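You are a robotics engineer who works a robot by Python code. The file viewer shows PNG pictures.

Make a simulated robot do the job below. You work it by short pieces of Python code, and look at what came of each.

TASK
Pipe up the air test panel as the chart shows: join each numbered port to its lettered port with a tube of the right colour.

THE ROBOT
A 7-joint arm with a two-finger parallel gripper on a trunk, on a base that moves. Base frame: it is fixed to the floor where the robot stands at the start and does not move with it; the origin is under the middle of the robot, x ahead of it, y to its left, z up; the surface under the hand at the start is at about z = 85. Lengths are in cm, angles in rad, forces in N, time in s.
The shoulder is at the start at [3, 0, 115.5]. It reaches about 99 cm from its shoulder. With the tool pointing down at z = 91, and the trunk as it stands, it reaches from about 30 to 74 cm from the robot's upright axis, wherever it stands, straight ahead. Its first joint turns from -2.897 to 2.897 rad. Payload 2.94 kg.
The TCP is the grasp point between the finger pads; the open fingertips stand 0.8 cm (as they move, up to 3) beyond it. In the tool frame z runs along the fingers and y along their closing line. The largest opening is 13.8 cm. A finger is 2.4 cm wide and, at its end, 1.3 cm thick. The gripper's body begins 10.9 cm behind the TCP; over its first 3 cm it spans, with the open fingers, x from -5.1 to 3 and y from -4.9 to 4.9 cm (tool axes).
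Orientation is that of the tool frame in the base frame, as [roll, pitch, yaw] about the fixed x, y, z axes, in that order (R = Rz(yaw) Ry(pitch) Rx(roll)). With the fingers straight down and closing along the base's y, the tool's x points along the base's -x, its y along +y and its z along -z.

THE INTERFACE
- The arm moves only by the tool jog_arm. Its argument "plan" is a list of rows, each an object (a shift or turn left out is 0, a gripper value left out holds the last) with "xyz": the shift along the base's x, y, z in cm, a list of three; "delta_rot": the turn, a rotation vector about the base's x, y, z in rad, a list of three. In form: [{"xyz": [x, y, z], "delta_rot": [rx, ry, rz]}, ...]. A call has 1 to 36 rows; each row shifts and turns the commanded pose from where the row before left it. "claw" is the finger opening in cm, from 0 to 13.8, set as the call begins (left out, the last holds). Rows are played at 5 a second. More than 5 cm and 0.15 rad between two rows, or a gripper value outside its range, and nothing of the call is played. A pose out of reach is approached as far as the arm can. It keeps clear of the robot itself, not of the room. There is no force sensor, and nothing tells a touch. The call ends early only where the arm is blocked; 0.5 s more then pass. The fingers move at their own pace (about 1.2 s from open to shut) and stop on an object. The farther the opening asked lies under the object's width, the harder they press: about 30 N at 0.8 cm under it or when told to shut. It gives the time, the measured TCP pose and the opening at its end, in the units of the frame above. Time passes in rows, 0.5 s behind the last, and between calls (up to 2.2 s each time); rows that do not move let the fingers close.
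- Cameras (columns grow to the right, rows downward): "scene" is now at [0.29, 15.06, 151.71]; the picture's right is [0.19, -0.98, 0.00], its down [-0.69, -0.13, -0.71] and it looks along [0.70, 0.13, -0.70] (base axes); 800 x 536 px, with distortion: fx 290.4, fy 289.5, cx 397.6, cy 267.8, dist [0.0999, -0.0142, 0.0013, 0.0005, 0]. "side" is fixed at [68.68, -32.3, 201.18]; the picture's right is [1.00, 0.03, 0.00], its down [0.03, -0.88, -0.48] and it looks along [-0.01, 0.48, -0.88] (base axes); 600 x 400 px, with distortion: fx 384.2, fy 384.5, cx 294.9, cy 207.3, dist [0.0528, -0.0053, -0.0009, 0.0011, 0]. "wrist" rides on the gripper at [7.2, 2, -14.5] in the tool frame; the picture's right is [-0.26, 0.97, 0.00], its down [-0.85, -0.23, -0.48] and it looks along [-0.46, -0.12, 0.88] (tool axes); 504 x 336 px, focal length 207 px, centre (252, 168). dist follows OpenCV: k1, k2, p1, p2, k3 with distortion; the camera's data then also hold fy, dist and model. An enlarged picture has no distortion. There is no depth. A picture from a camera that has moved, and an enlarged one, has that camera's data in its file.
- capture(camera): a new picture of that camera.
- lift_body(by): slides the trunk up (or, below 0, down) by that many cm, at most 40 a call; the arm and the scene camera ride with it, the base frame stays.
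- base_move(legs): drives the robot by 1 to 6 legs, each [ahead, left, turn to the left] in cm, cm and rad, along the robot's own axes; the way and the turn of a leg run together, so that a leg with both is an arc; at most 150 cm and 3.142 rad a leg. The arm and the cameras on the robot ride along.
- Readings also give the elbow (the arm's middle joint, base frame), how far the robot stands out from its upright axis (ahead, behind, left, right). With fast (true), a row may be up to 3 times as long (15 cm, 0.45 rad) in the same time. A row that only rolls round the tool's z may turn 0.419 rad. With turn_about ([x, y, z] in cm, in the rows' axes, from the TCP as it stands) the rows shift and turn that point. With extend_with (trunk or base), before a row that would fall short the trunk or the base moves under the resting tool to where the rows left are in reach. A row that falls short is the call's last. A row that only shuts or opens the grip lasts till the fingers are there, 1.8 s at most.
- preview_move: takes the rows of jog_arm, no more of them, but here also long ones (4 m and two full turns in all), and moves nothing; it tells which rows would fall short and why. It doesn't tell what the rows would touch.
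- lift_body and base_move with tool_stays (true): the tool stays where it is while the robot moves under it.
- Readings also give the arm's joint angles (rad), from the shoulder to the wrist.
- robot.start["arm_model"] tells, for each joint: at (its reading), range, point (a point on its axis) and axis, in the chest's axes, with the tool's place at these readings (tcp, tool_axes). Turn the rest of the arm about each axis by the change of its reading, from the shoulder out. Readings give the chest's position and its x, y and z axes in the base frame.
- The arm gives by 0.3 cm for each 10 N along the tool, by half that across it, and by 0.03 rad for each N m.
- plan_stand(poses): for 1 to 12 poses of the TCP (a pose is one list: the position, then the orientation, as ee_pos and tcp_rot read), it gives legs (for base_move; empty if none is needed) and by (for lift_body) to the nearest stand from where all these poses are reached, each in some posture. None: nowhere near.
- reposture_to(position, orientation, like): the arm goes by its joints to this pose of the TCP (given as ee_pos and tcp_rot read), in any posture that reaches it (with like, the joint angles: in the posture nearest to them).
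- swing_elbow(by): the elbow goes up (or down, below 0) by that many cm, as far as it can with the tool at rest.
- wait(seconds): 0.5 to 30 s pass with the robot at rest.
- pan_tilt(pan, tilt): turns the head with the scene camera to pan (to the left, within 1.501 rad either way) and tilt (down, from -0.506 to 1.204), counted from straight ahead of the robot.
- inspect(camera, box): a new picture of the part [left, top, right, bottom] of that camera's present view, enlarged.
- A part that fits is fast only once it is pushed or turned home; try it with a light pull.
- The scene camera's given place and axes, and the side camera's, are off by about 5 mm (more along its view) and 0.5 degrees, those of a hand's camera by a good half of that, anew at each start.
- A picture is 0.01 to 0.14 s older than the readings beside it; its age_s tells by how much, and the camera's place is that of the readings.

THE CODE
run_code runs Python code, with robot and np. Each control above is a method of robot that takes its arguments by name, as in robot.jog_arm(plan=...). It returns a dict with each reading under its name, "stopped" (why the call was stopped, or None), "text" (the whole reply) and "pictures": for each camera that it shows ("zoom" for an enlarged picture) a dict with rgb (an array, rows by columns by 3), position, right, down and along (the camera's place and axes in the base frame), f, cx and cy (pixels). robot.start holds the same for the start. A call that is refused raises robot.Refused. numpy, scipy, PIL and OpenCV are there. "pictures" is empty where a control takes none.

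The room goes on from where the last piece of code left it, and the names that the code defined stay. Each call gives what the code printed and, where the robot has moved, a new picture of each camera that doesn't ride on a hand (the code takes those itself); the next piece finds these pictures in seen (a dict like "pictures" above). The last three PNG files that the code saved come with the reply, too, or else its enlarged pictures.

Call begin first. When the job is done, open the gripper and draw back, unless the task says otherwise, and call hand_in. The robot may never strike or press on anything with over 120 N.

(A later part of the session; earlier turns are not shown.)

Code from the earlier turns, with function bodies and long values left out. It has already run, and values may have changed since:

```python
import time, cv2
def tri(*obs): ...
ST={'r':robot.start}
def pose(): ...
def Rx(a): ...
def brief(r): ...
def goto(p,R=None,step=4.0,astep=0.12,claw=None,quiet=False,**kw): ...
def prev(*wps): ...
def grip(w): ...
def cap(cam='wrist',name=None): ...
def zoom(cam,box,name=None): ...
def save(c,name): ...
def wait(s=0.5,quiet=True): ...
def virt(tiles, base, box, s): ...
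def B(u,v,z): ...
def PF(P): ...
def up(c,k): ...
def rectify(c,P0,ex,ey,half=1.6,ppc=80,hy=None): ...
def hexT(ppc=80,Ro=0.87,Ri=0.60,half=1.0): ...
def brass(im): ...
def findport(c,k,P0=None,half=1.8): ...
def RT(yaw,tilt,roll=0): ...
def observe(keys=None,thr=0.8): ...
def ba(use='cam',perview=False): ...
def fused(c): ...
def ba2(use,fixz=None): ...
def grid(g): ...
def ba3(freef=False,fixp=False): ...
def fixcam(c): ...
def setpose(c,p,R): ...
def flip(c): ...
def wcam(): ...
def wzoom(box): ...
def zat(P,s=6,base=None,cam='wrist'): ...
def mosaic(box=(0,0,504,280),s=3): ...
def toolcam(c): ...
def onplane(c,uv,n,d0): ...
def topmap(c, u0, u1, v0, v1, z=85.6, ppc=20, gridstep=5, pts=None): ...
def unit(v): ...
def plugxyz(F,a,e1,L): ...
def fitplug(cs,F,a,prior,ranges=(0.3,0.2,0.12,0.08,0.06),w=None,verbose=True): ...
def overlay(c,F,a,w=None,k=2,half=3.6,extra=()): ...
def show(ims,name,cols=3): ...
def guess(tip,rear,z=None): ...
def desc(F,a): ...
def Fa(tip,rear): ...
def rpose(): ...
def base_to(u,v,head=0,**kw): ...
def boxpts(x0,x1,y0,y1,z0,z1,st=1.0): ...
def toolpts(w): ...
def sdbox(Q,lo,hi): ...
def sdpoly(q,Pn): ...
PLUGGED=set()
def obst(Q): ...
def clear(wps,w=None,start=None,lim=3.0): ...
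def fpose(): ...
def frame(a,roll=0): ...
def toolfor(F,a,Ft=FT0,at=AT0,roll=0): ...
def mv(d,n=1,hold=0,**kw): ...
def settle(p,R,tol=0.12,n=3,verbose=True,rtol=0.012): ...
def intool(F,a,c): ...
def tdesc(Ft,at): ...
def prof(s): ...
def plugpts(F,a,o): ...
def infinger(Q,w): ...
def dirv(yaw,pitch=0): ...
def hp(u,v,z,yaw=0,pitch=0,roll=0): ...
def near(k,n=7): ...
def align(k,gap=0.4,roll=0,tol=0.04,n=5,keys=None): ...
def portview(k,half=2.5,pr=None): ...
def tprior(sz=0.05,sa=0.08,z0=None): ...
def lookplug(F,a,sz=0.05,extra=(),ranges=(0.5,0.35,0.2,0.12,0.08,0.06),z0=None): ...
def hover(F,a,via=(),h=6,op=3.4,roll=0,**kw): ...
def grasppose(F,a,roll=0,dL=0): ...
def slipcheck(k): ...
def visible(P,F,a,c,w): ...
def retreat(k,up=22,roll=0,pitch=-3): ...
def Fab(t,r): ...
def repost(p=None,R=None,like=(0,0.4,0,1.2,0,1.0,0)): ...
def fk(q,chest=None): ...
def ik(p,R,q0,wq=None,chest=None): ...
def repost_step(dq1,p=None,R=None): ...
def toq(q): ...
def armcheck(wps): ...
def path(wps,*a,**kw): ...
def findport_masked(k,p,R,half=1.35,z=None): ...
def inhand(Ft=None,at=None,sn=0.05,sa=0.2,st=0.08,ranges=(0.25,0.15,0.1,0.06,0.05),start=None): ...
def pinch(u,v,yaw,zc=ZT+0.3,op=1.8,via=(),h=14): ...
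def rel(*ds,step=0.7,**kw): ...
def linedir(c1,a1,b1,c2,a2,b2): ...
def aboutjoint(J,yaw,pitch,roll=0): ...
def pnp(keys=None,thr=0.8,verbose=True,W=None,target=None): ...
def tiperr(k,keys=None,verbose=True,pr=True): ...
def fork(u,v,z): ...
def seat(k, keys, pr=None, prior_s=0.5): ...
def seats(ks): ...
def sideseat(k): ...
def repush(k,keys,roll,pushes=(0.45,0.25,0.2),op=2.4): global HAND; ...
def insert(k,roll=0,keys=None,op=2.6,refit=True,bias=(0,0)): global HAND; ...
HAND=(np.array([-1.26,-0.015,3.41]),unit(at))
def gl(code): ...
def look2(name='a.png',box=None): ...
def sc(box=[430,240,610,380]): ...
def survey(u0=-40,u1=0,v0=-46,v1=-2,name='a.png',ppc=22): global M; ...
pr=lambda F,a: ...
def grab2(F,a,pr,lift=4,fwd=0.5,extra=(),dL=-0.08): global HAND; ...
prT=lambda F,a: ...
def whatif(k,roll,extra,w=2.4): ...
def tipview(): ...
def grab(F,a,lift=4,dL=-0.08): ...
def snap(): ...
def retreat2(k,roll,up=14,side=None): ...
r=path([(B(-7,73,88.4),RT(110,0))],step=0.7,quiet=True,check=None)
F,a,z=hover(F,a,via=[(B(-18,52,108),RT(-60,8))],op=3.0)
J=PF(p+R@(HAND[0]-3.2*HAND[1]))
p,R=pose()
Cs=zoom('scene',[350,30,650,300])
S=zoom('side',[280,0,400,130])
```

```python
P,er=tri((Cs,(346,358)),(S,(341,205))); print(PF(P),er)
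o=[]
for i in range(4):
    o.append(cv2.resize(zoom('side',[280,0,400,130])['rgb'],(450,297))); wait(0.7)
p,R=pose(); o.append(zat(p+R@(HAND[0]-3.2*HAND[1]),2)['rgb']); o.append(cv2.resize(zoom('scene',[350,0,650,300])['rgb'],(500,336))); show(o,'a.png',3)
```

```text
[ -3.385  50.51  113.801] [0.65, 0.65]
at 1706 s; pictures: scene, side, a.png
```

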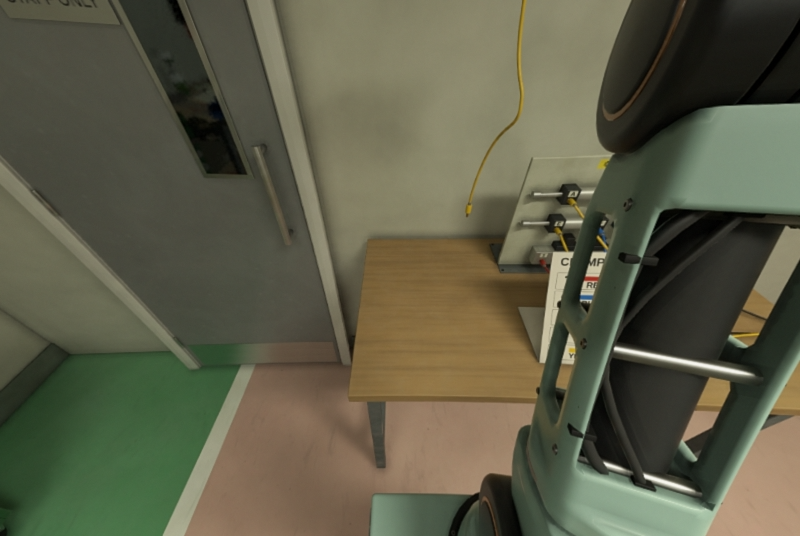

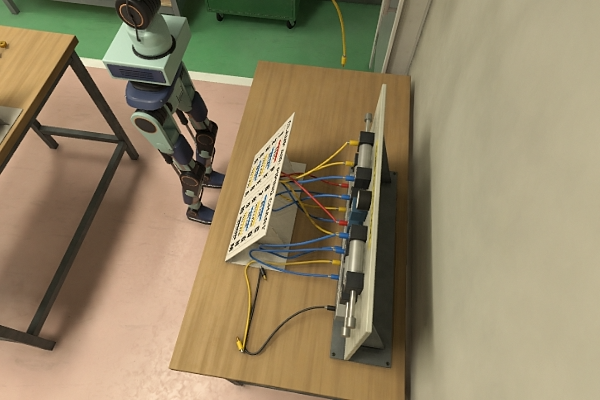

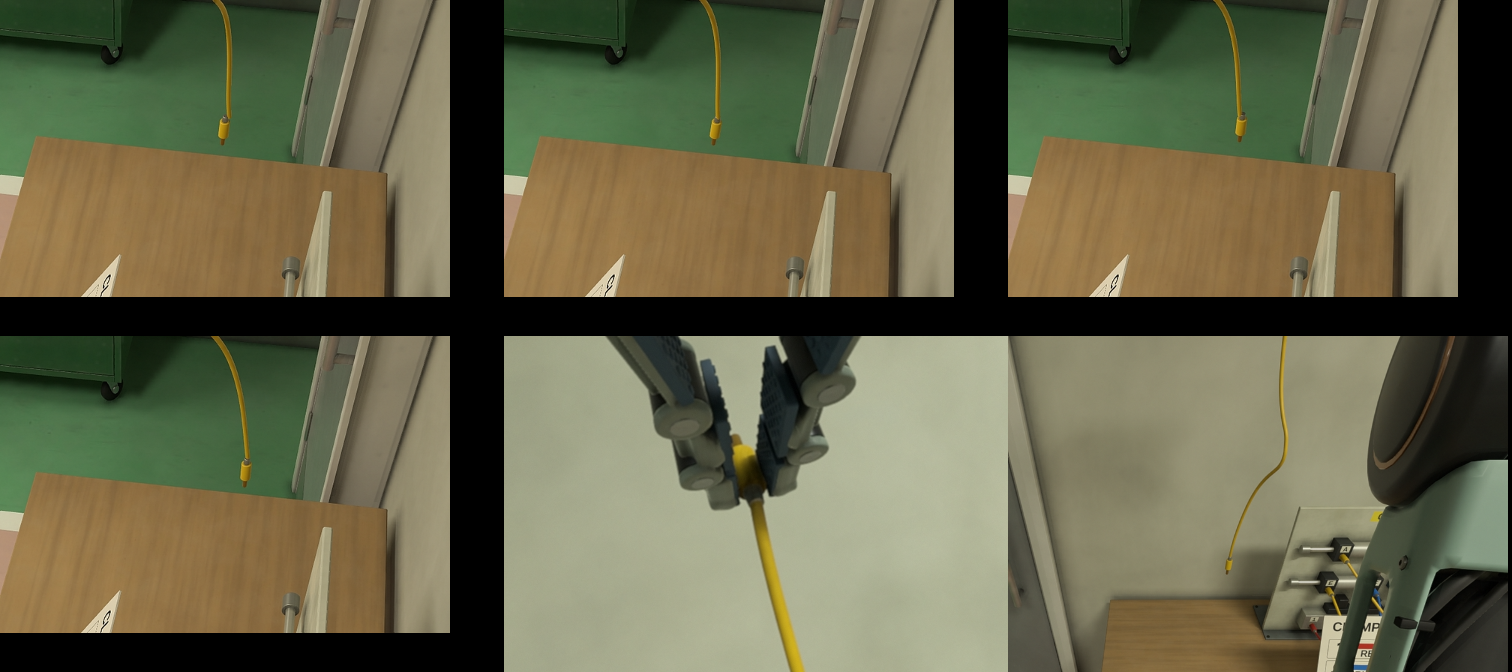

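```python
base_to(-83.5,56); wait(1)
base_to(-83.5,-18); wait(1); p,R=pose(); print(PF(p+R@HAND[0]))
show([sc([350,30,650,300]),zoom('side',[200,170,370,340])['rgb']],'a.png')
```

```text
t 1707.2 p [69.44, 66.66, 169.46] rot [-3.14, 1.136, 3.021] g 1.4 q [0.079, 0.281, -0.187, 0.63, 0.29, 1.119, -0.195] el [20.89, 77.94, 156.67]  
base at [-83.501  55.949] -0.2585254282436473
t 1715.5 p [60.78, -7.32, 169.58] rot [-3.139, 1.138, 3.03] g 1.4 q [0.079, 0.281, -0.187, 0.63, 0.29, 1.119, -0.195] el [12.2, 3.22, 156.8]  
base at [-83.037 -19.182] 0.2666560287369153
[-13.782 -25.624 169.453]
at 1717 s; pictures: scene, side, a.png
```

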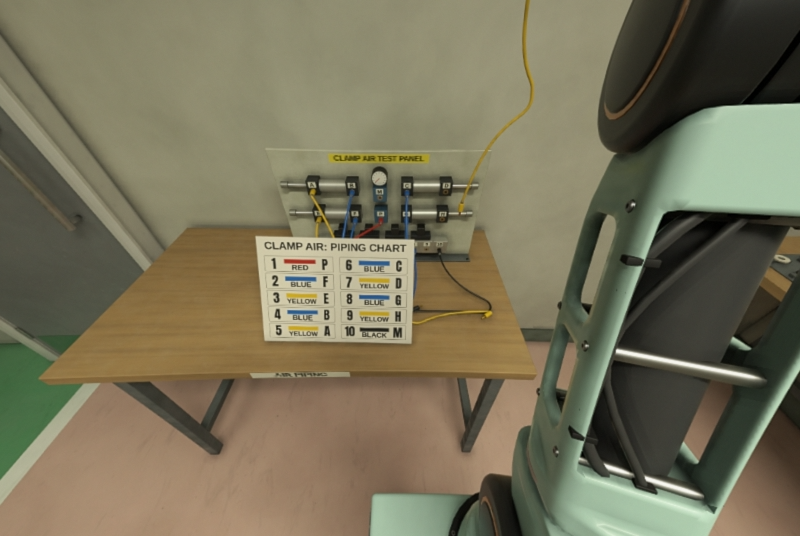

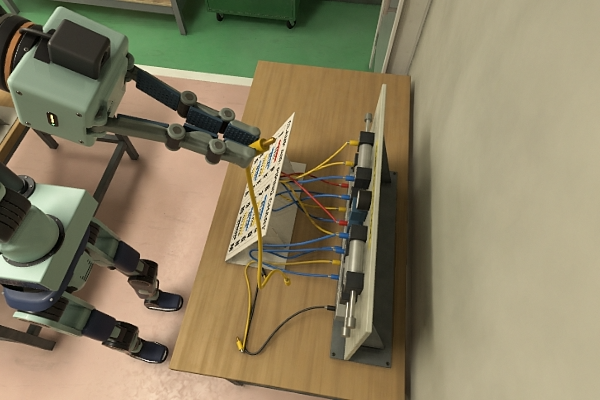

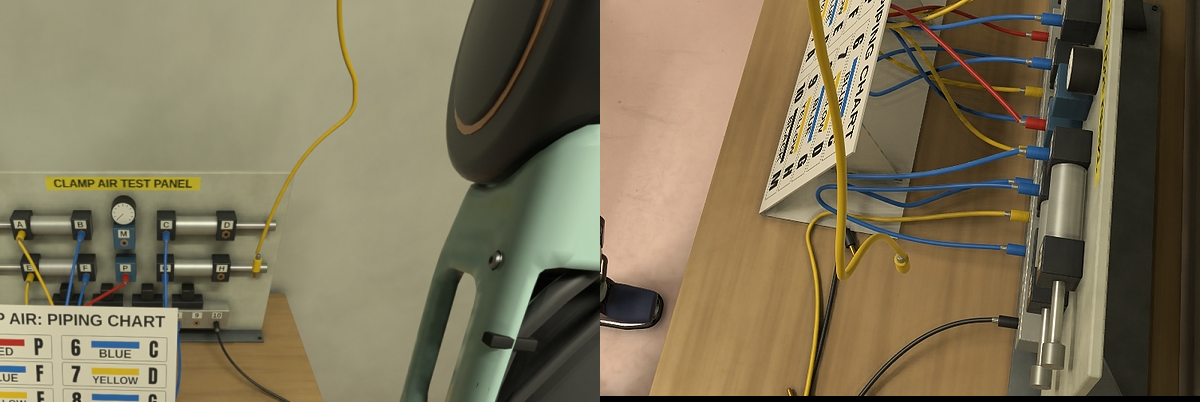

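```python
base_to(-77,-14,tool_stays=True) if False else None
path([hp(-12,-28,158,-15,36),hp(-11,-31,147,-45,28)],step=1.5,astep=0.07,quiet=True,check=0.8); print(ST['r']['joint angles'])
base_to(-77,-14,tool_stays=True); wait(2)
p,R=pose(); show([sc([380,60,700,360]),zoom('side',[220,210,370,370])['rgb'],zat(p+R@(HAND[0]-3.2*HAND[1]),2)['rgb']],'a.png')
```

```text
arm: min q2 0.24 forearm-chart 9.0
clear: {}
[-0.311, 0.511, -0.452, 0.805, -0.351, 1.246, 0.778]
t 1725.5 p [64.17, -10.35, 147.97] rot [3.141, 0.837, 2.233] g 1.4 q [-0.342, 0.274, -0.487, 1.155, -0.426, 1.1, 0.773] el [18.63, 12.65, 156.72]  
base at [-77.14  -13.747] 0.3590402320755066
at 1728 s; pictures: scene, side, a.png
```

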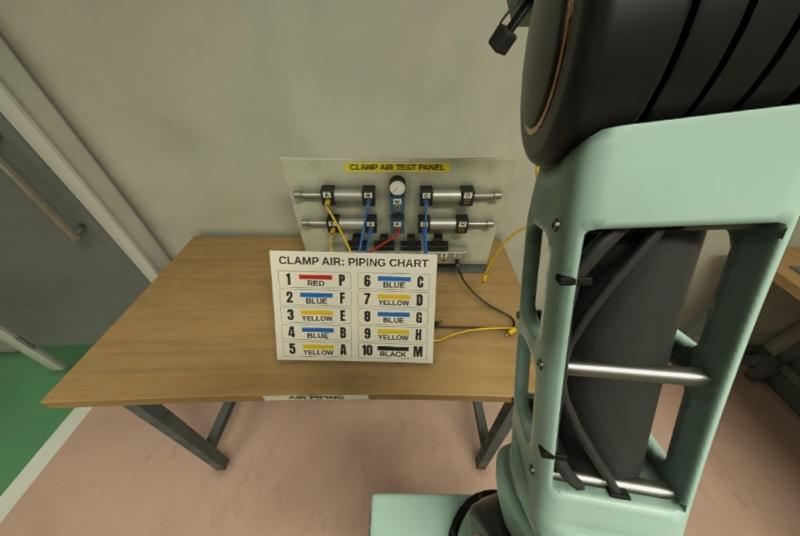

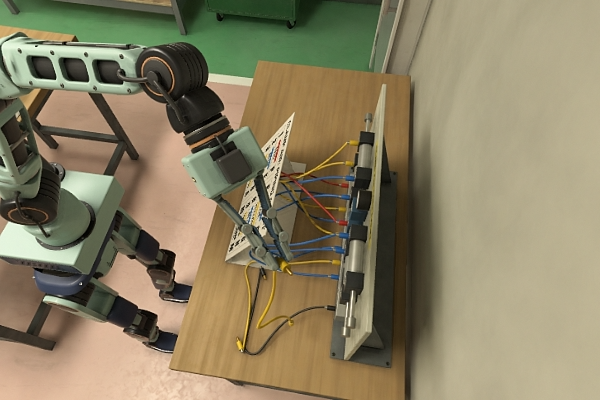

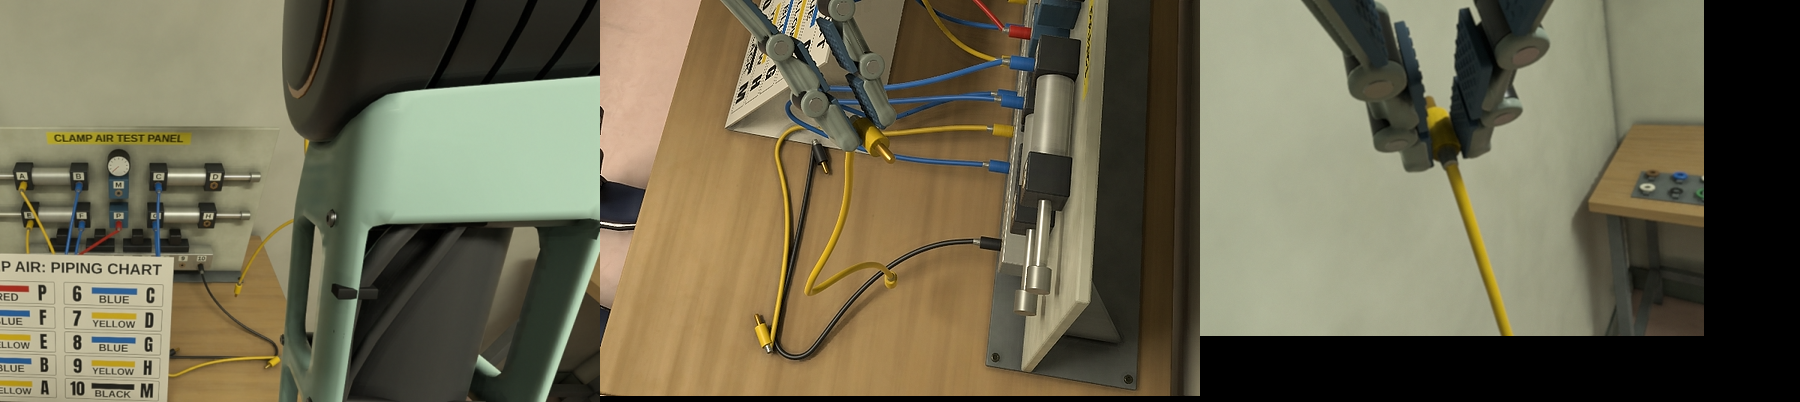

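```python
base_to(-80,-12,tool_stays=True)
LW=[hp(-7,-36,141,-25,26),hp(-5,-38,137.4,-15,24)]+[hp(*w) for w in [(-7.3,-36,136.2,-15,22),(-11.5,-32,133.5,-12,19),(-16,-27,129,-8,14),(-20,-22.5,121,-3,7,4),(-21,-21,113,0,3,8)]]
q=np.array(ST['r']['joint angles']); ok=True
for w in LW:
    q,e=ik(*w,q); print(q[[1,3]].round(2),round(e,3),end='; '); ok&=e<0.01 and q[3]>0.3 and q[1]>0.12
if ok:
    o=[]
    path(LW[:2],step=0.6,astep=0.05,quiet=True,check=0.8); snap()
    for w in LW[2:]:
        path([w],step=1.0,quiet=True,check=0.8); snap()
    show(o,'a.png',3); print(ST['r']['joint angles'])
```

```text
t 1729.1 p [64.25, -10.38, 148.11] rot [-3.141, 0.837, 2.233] g 1.4 q [-0.251, 0.375, -0.475, 1.016, -0.34, 1.112, 0.702] el [19.17, 13.98, 155.34]  
base at [-79.954 -12.09 ] 0.3647308099544828
[0.41 1.12] 0.0; [0.51 1.05] 0.0; [0.43 1.18] 0.0; [0.3  1.41] 0.0; [0.19 1.61] 0.0; [0.19 1.79] 0.0; [0.31 1.86] 0.0; clear: {}
clear: {}
clear: {}
arm: min q2 0.18 forearm-chart 9.0
clear: {}
arm: min q2 0.18 forearm-chart 9.0
clear: {}
clear: {}
[0.272, 0.288, -0.03, 1.859, 0.401, 0.679, -0.545]
at 1746 s; pictures: scene, side, a.png
```

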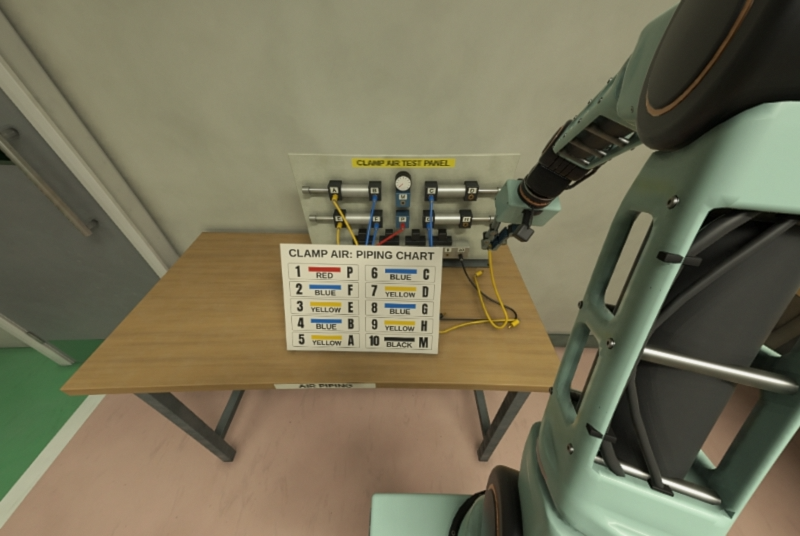

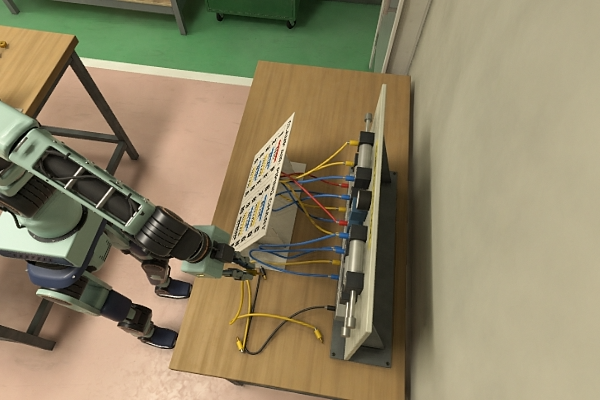

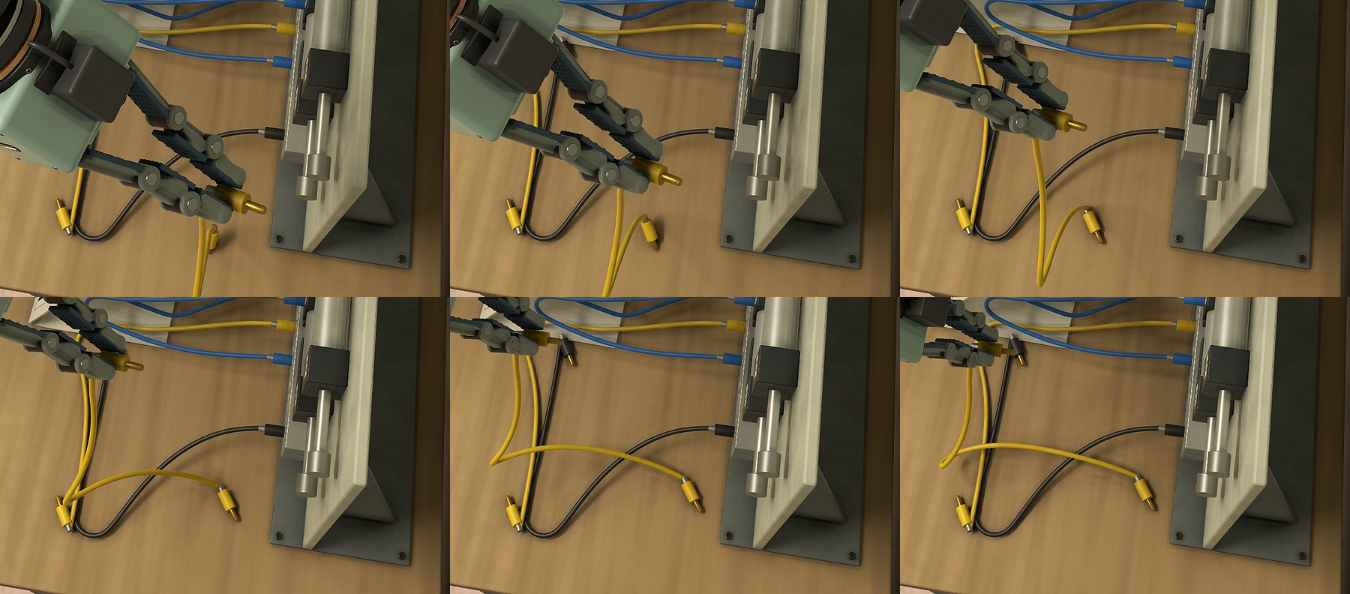

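```python
o=[]
path([hp(-17,-18.5,107,0,0,8)],step=1.0,quiet=True,check=0.8); snap()
base_to(-77,-14,tool_stays=True)
path([hp(-11,-17,101,0,0,8)],step=1.0,quiet=True,check=0.8); snap()
path([hp(-5,-16.3,96,0,-1,6)],step=1.0,quiet=True,check=0.5); snap(); o.append(flip(wcam())['rgb']); show(o,'a.png',2); print(ST['r']['joint angles'])
for ro in (0,4,8): whatif('9',ro,set())
```

```text
clear: {}
t 1749.8 p [59.29, -0.24, 109.7] rot [2.996, 0.348, 2.974] g 1.4 q [0.18, 0.393, -0.016, 1.883, 0.374, 0.574, -0.454] el [21.9, 6.14, 155.14]  
base at [-77.067 -13.849] 0.28372510357039893
clear: {}
clear: {}
[0.065, 0.84, -0.054, 1.452, 0.339, 0.545, -0.33]
9 0 [] clear: {'tip-panel': (0.24, 0), 'tip-plugs': (1.4, 0), 'fing2-panel': (0.88, 0), 'fing2-plugs': (1.0, 0), 'body-panel': (1.33, 0)}
9 4 [] clear: {'tip-panel': (0.24, 0), 'tip-plugs': (1.34, 0), 'fing2-panel': (0.88, 0), 'fing2-plugs': (0.75, 0), 'body-panel': (1.33, 0)}
9 8 [] clear: {'tip-panel': (0.24, 0), 'tip-plugs': (1.27, 0), 'fing2-panel': (0.88, 0), 'fing2-plugs': (0.51, 0), 'body-panel': (1.33, 0)}
at 1754 s; pictures: scene, side, a.png
```

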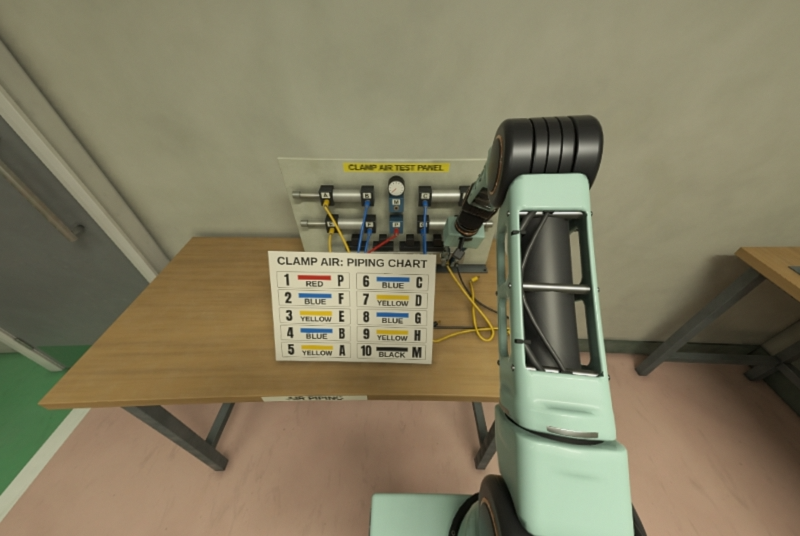

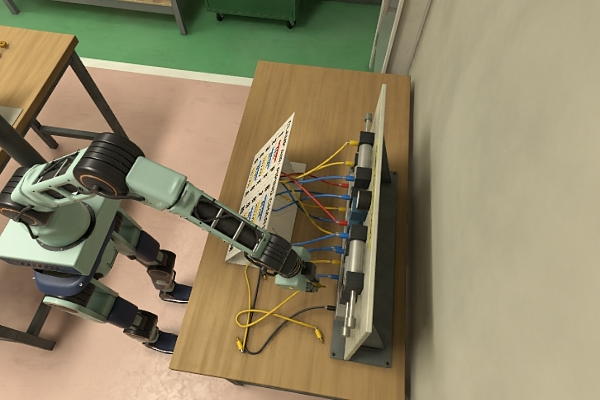

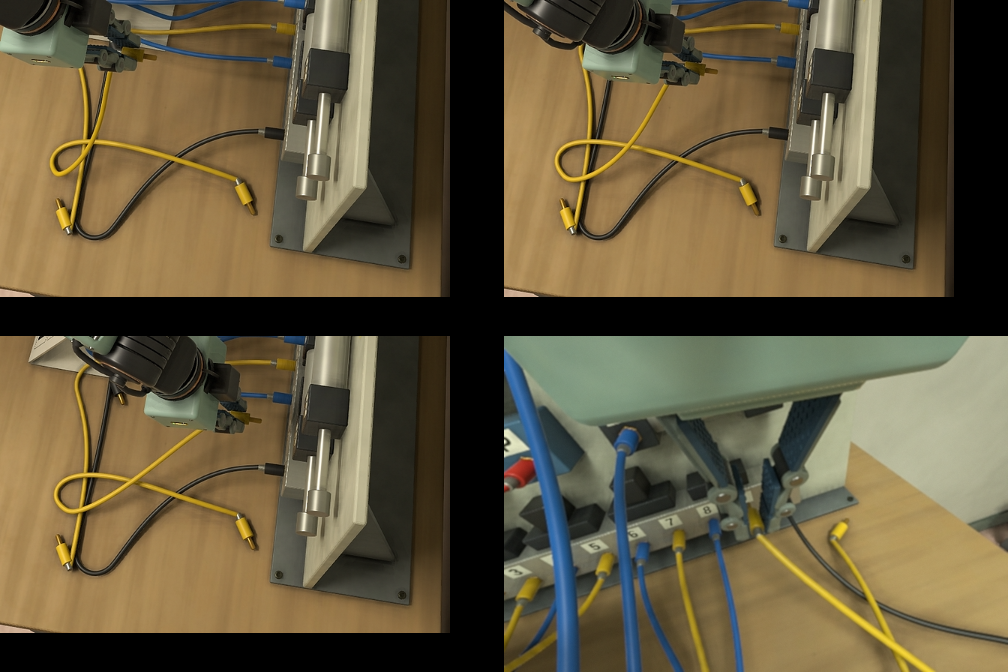

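```python
print(HAND, PLUGGED)
print(fpose())
```

```text
(array([-1.408, -0.004,  3.375]), array([-0.939, -0.   ,  0.343])) {'5', '10', 'C', '1', '3', 'B', 'P', 'F', '6', '2', '8', '4', 'E', '7', 'G', 'A'}
(array([71.617,  0.378, 98.606]), array([[-0.932,  0.125,  0.34 ],
       [ 0.155,  0.986,  0.062],
       [-0.327,  0.11 , -0.939]]))
at 1754 s; pictures: none, as the robot has not moved
```

```python
from PIL import Image
c=robot.capture(camera='scene')['pictures']['scene']['rgb']; s=robot.capture(camera='side')['pictures']['side']['rgb']; w=robot.capture(camera='wrist')['pictures']['wrist']['rgb']
Image.fromarray(c).save('a.png'); Image.fromarray(s).resize((1200,800)).save('b.png'); Image.fromarray(w[::-1,::-1]).resize((1008,672)).save('c.png')
```

```text
at 1754 s; pictures: a.png, b.png, c.png
```

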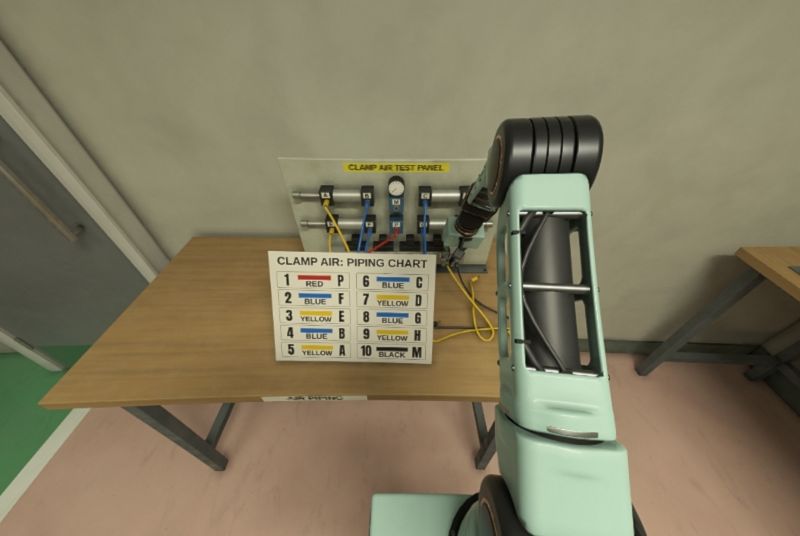

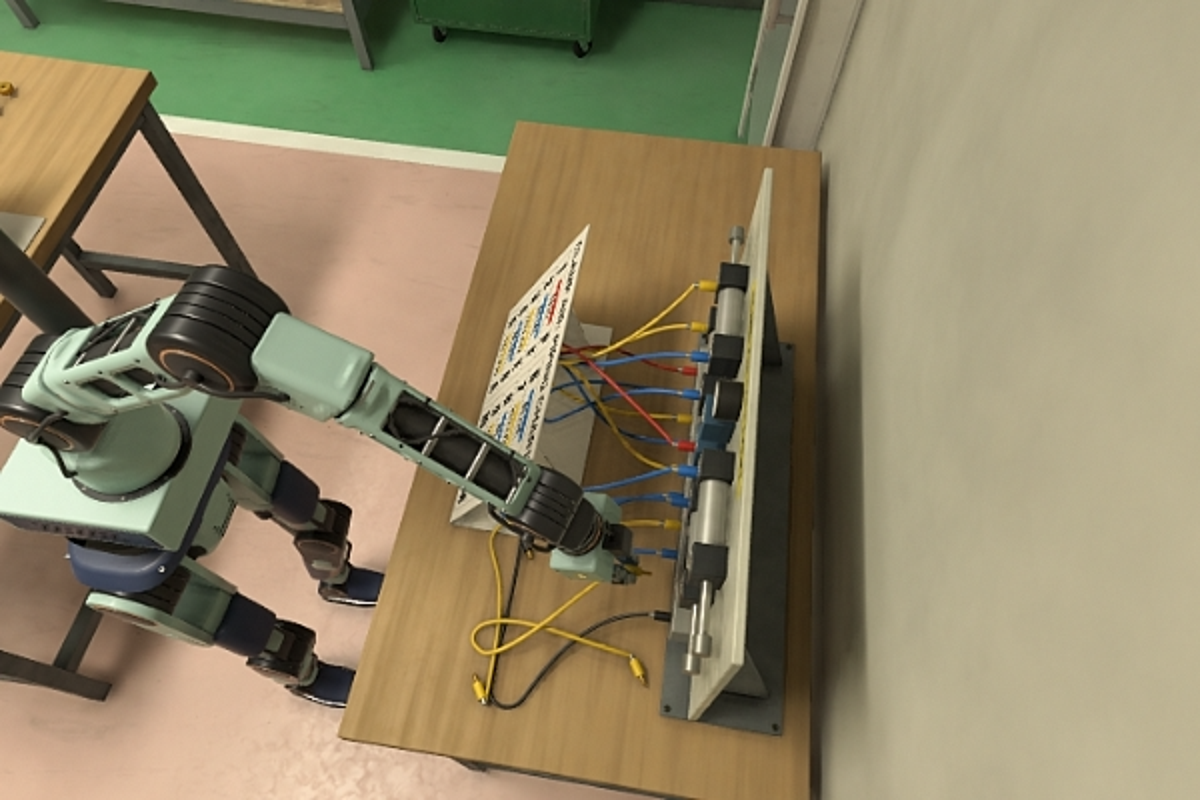

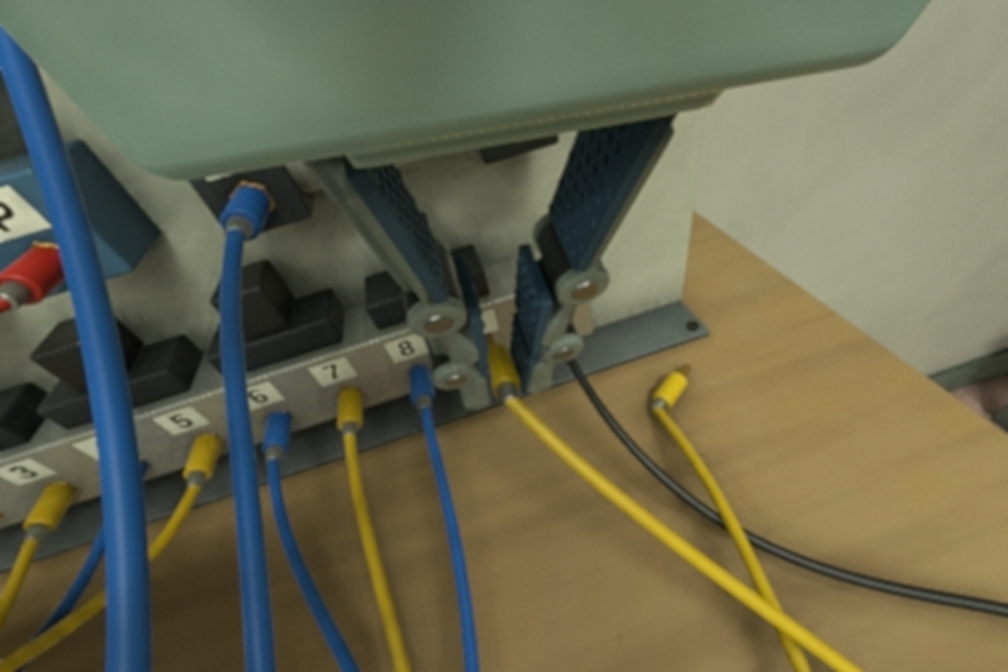

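```python
path([hp(-2.6,-16.1,93.2,0,-1,3),hp(-2.2,-16.1,91.3,0,0,2)],step=1.2,quiet=True,check=0.3)
wait(0.5)
Ft,at,z=inhand(*ST['prior'],start=HAND); HAND=(Ft,at)
W=flip(wcam())
show([overlay(z,Ft,at,half=2.5),cv2.resize(W['rgb'],(756,504))],'a.png')
```

```text
clear: {'tip-plugs': (1.9, 1), 'fing2-plugs': (1.97, 1)}
fit n 51 med err 0.009 out 2 sd [0.027 0.01  0.053 0.006 0.006]
Ft [-1.39 -0.01  3.35] tilt 19.3 yaw -0.2 tip [-2.71 -0.02  3.81]
at 1756 s; pictures: scene, side, a.png
```

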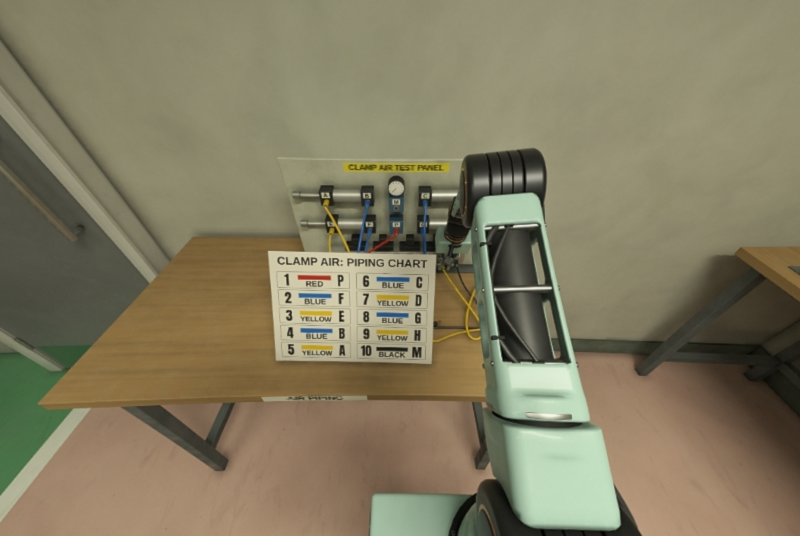

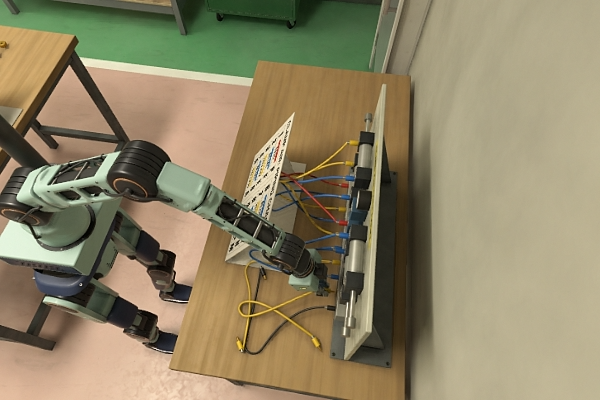

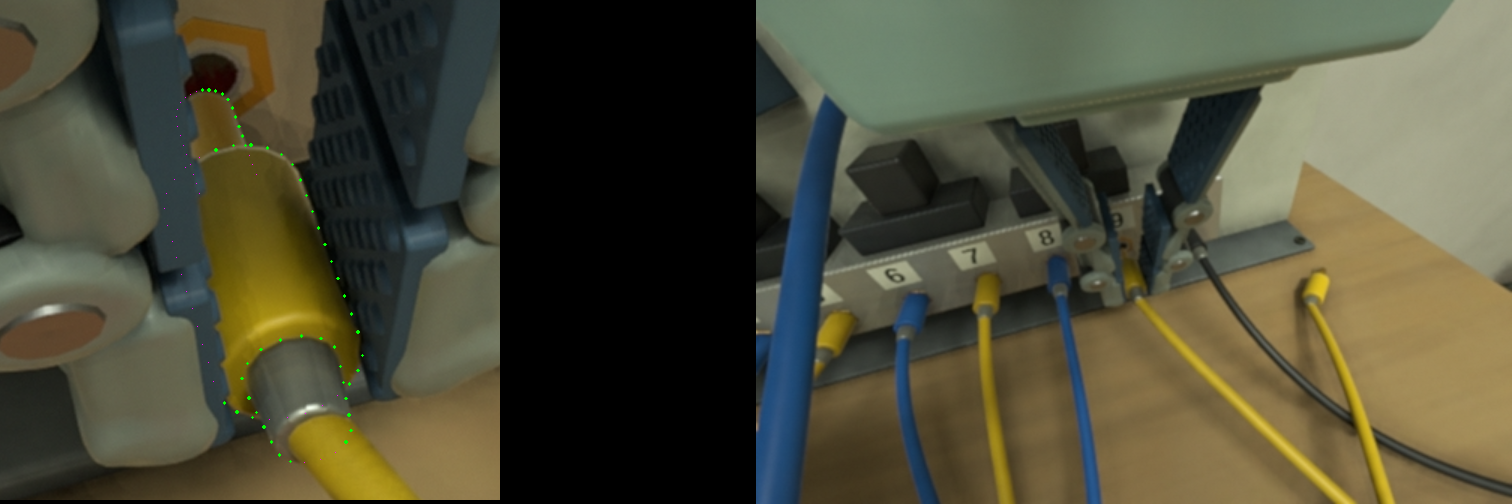

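```python
insert('9',2,keys=['H'],op=2.4)
```

```text
fit n 51 med err 0.01 out 2 sd [0.027 0.01  0.053 0.006 0.006]
Ft [-1.39 -0.01  3.35] tilt 19.3 yaw -0.2 tip [-2.71 -0.02  3.81]
  tip [-0.35 -0.03 -0.01] y-0.3 p-0.3 n 1 tries 5 port seen at [ 0. -0. -0.] 0.98
  tip [-0.09 -0.03  0.1 ] y-0.3 p-0.3 n 1   lag 0.04
  tip [0.17 0.04 0.16] y-0.3 p-0.3 n 0   lag 0.08
  tip [ 0.35  0.03 -0.02] y-0.3 p-0.5 n 0   lag 0.20
  tip [ 0.82  0.04 -0.09] y-0.3 p-0.7 n 0   lag 0.28 slip 0.07
  tip [ 0.96  0.02 -0.19] y-0.2 p-1.3 n 0   lag 0.59 slip 0.06
  tip [ 1.26  0.02 -0.08] y-0.2 p-1.3 n 0   lag 0.64 slip 0.05
  tip [ 1.35 -0.02 -0.12] y-0.3 p-1.6 n 0   lag 0.80 slip 0.06
  tip [ 1.31 -0.01  0.08] y-0.4 p-0.3 n 0   pull test: moved -0.04
seat 9 F [  0.05 -16.09  91.13] yaw 0.0 pitch 2.2
PLUGGED ['1', '10', '2', '3', '4', '5', '6', '7', '8', '9', 'A', 'B', 'C', 'E', 'F', 'G', 'P']
at 1767 s; pictures: scene, side, a.png
```

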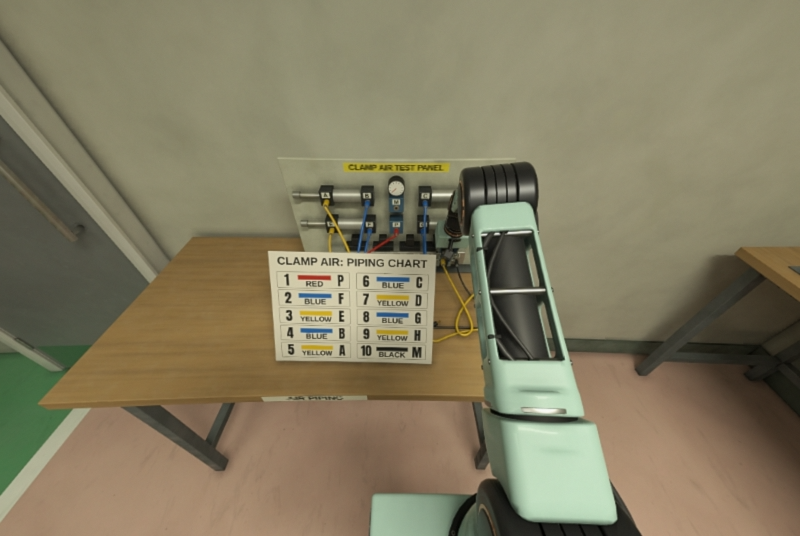

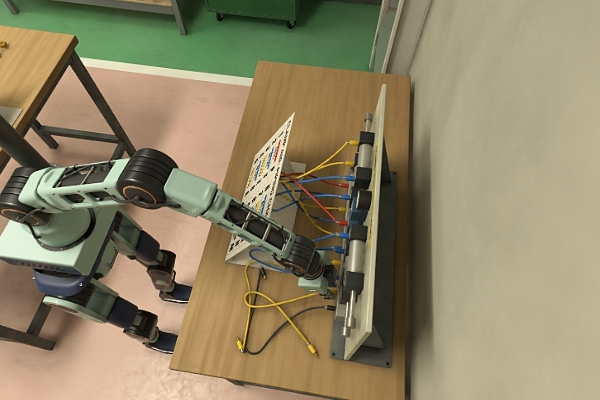

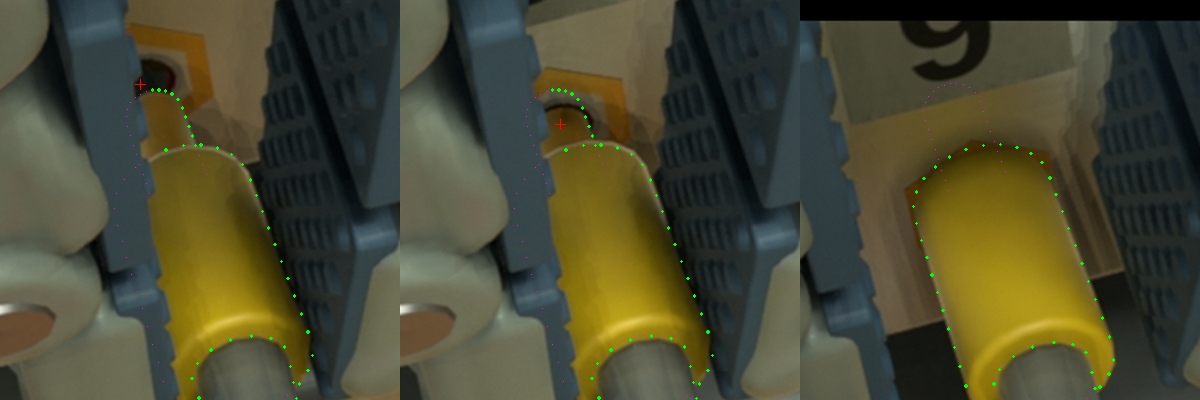

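```python
retreat('9',up=13,roll=2)
path([(B(-17,-26,110),RT(0,0))],quiet=True,check=0.5)
grip(13.8); wait(0.5)
survey()
Image.fromarray(zoom('side',[220,250,380,380])['rgb']).save('b.png')
```

```text
clear: {'tip-panel': (1.48, 0)}
clear: {}
t 1772.0 p [61.71, -7.81, 110.21] rot [3.138, -0.003, 3.018] g 13.8 q [0.059, 0.703, -0.251, 1.306, 0.178, 1.159, -0.319] el [31.39, 5.64, 148.38]
at 1773 s; pictures: scene, side, a.png, b.png
```

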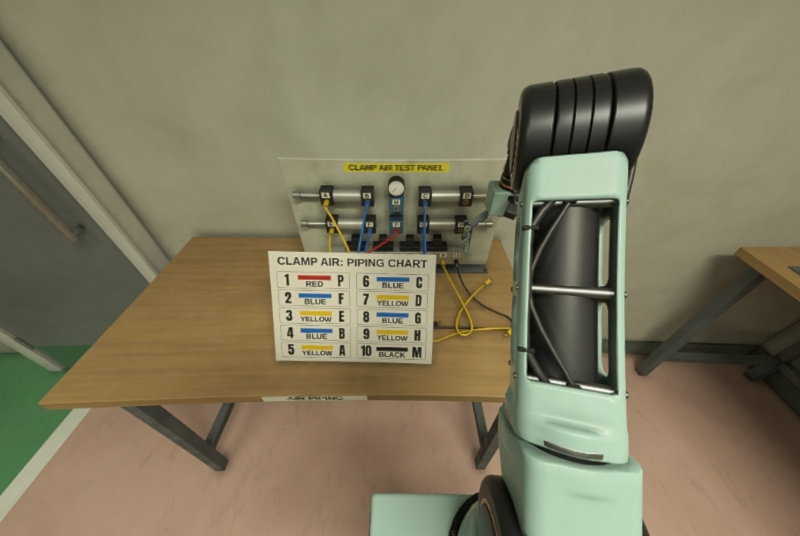

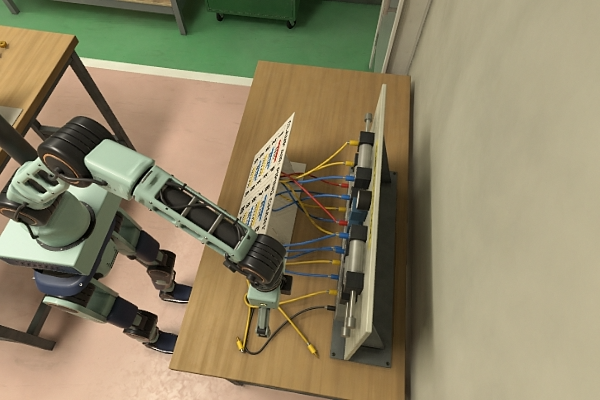

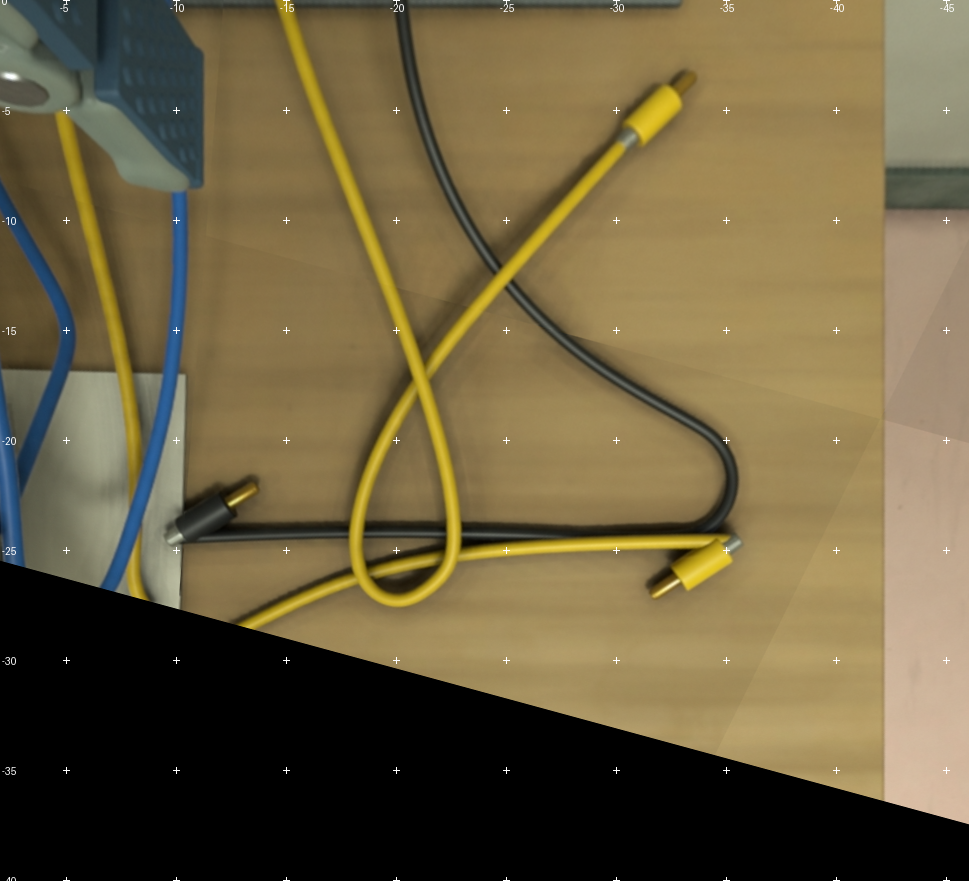

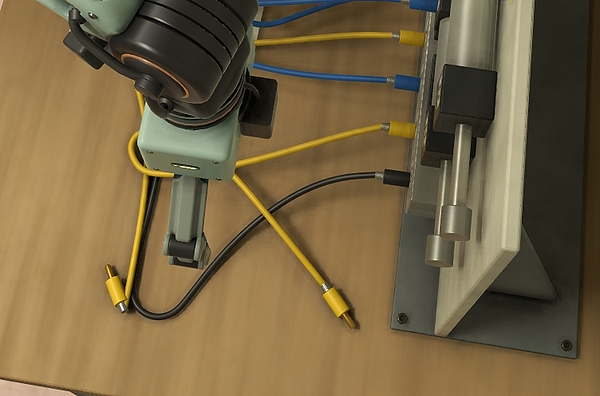

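```python
F,a=Fa((-3.3,-33.1),(-6.4,-30.1))
print(desc(F,a))
p,R=toolfor(F,a)
clear([(p+[0,0,16],R),(p+[0,0,6],R),(p,R)],w=3.0)
print(armcheck([(p+[0,0,16],R),(p+[0,0,6],R),(p,R)]))
```

```text
F [ -4.2  -32.23  85.74] yaw -44.1 pitch 0.0
clear: {'tip-table': (0.12, 2), 'tip-panel': (2.44, 2), 'fing2-table': (2.31, 2)}
(np.float64(0.8756566638749785), 9)
at 1773 s; pictures: none, as the robot has not moved
```

```python
grip(3.0)
F,a,z=hover(F,a,op=3.0)
W=flip(wcam())
show([overlay(z,F,a),cv2.resize(W['rgb'],(756,504))],'a.png')
```

```text
t 1773.9 p [61.71, -7.81, 110.22] rot [3.138, -0.003, 3.018] g 2.98 q [0.059, 0.703, -0.251, 1.306, 0.178, 1.159, -0.319] el [31.39, 5.64, 148.38]  
clear: {}
fit n 79 med err 0.007 out 2 sd [0.017 0.027 0.041 0.004 0.006]
   F [ -4.49 -32.25  85.74] yaw -45.6 pitch 0.6
at 1777 s; pictures: scene, side, a.png
```

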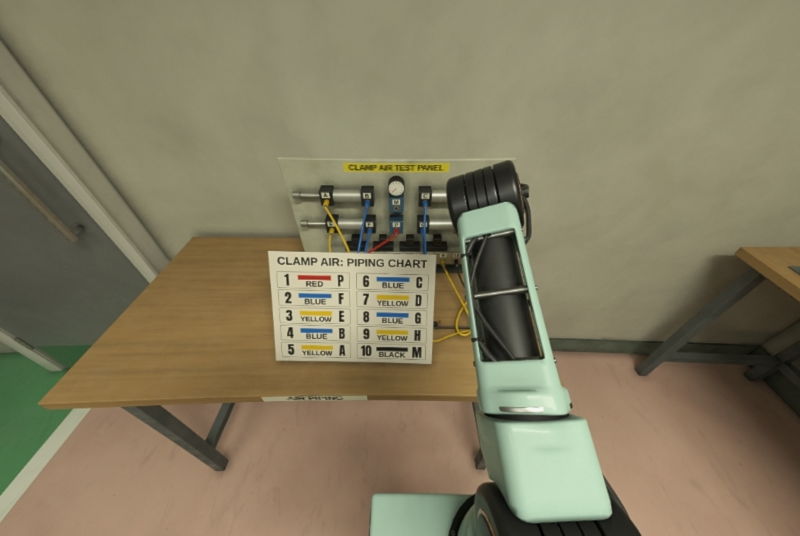

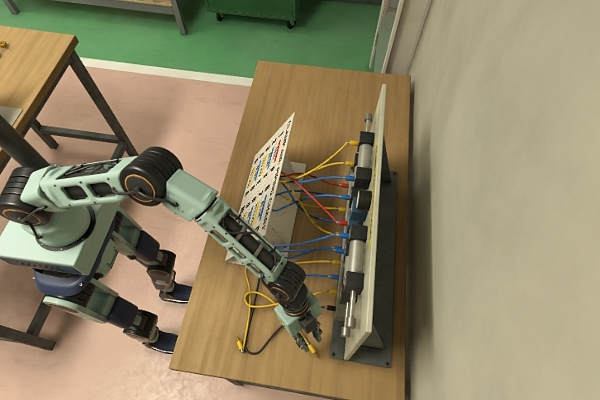

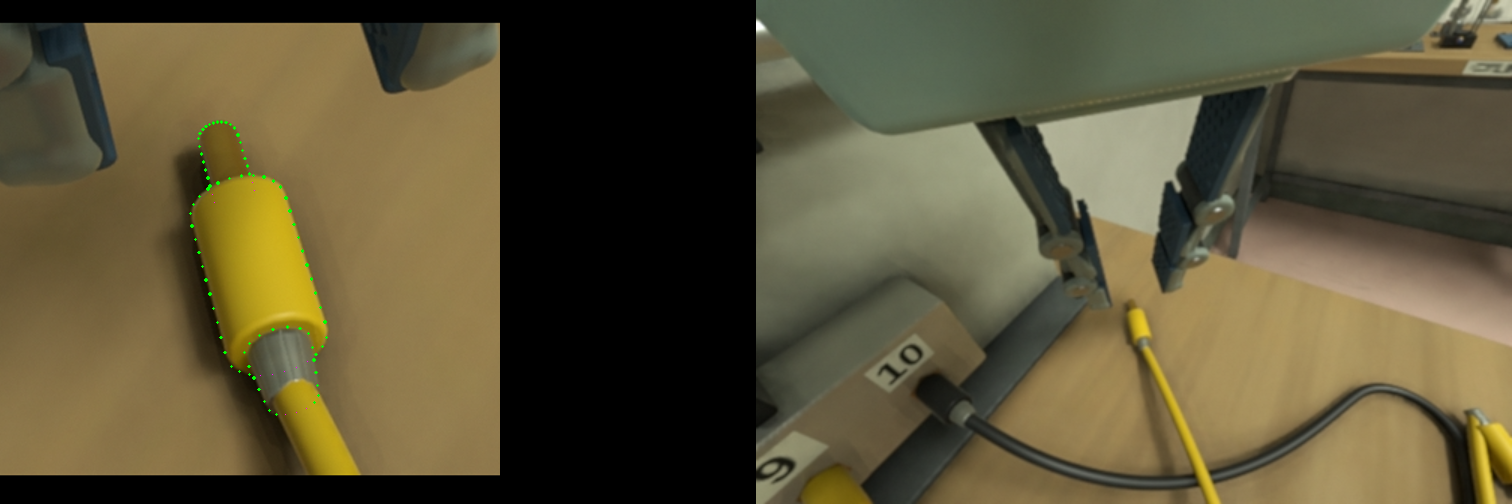

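```python
grab(F,a,lift=4)
print(HAND)
```

```text
fit n 77 med err 0.008 out 3 sd [0.02  0.033 0.039 0.004 0.006]
F [ -4.45 -32.25  85.74] yaw -45.4 pitch 0.4
fit n 77 med err 0.005 out 1 sd [0.022 0.036 0.038 0.004 0.006]
F [ -4.39 -32.35  85.74] yaw -45.5 pitch 0.5
   before closing Ft [-1.53 -0.04  3.32] tilt 19.9 yaw -0.3
   grip 1.39
fit n 50 med err 0.01 out 1 sd [0.029 0.011 0.053 0.007 0.007]
Ft [-1.55 -0.01  3.33] tilt 19.2 yaw -0.3 tip [-2.87 -0.02  3.79]
(array([-1.55 , -0.009,  3.325]), array([-0.944, -0.006,  0.329]))
at 1784 s; pictures: scene, side, a.png
```

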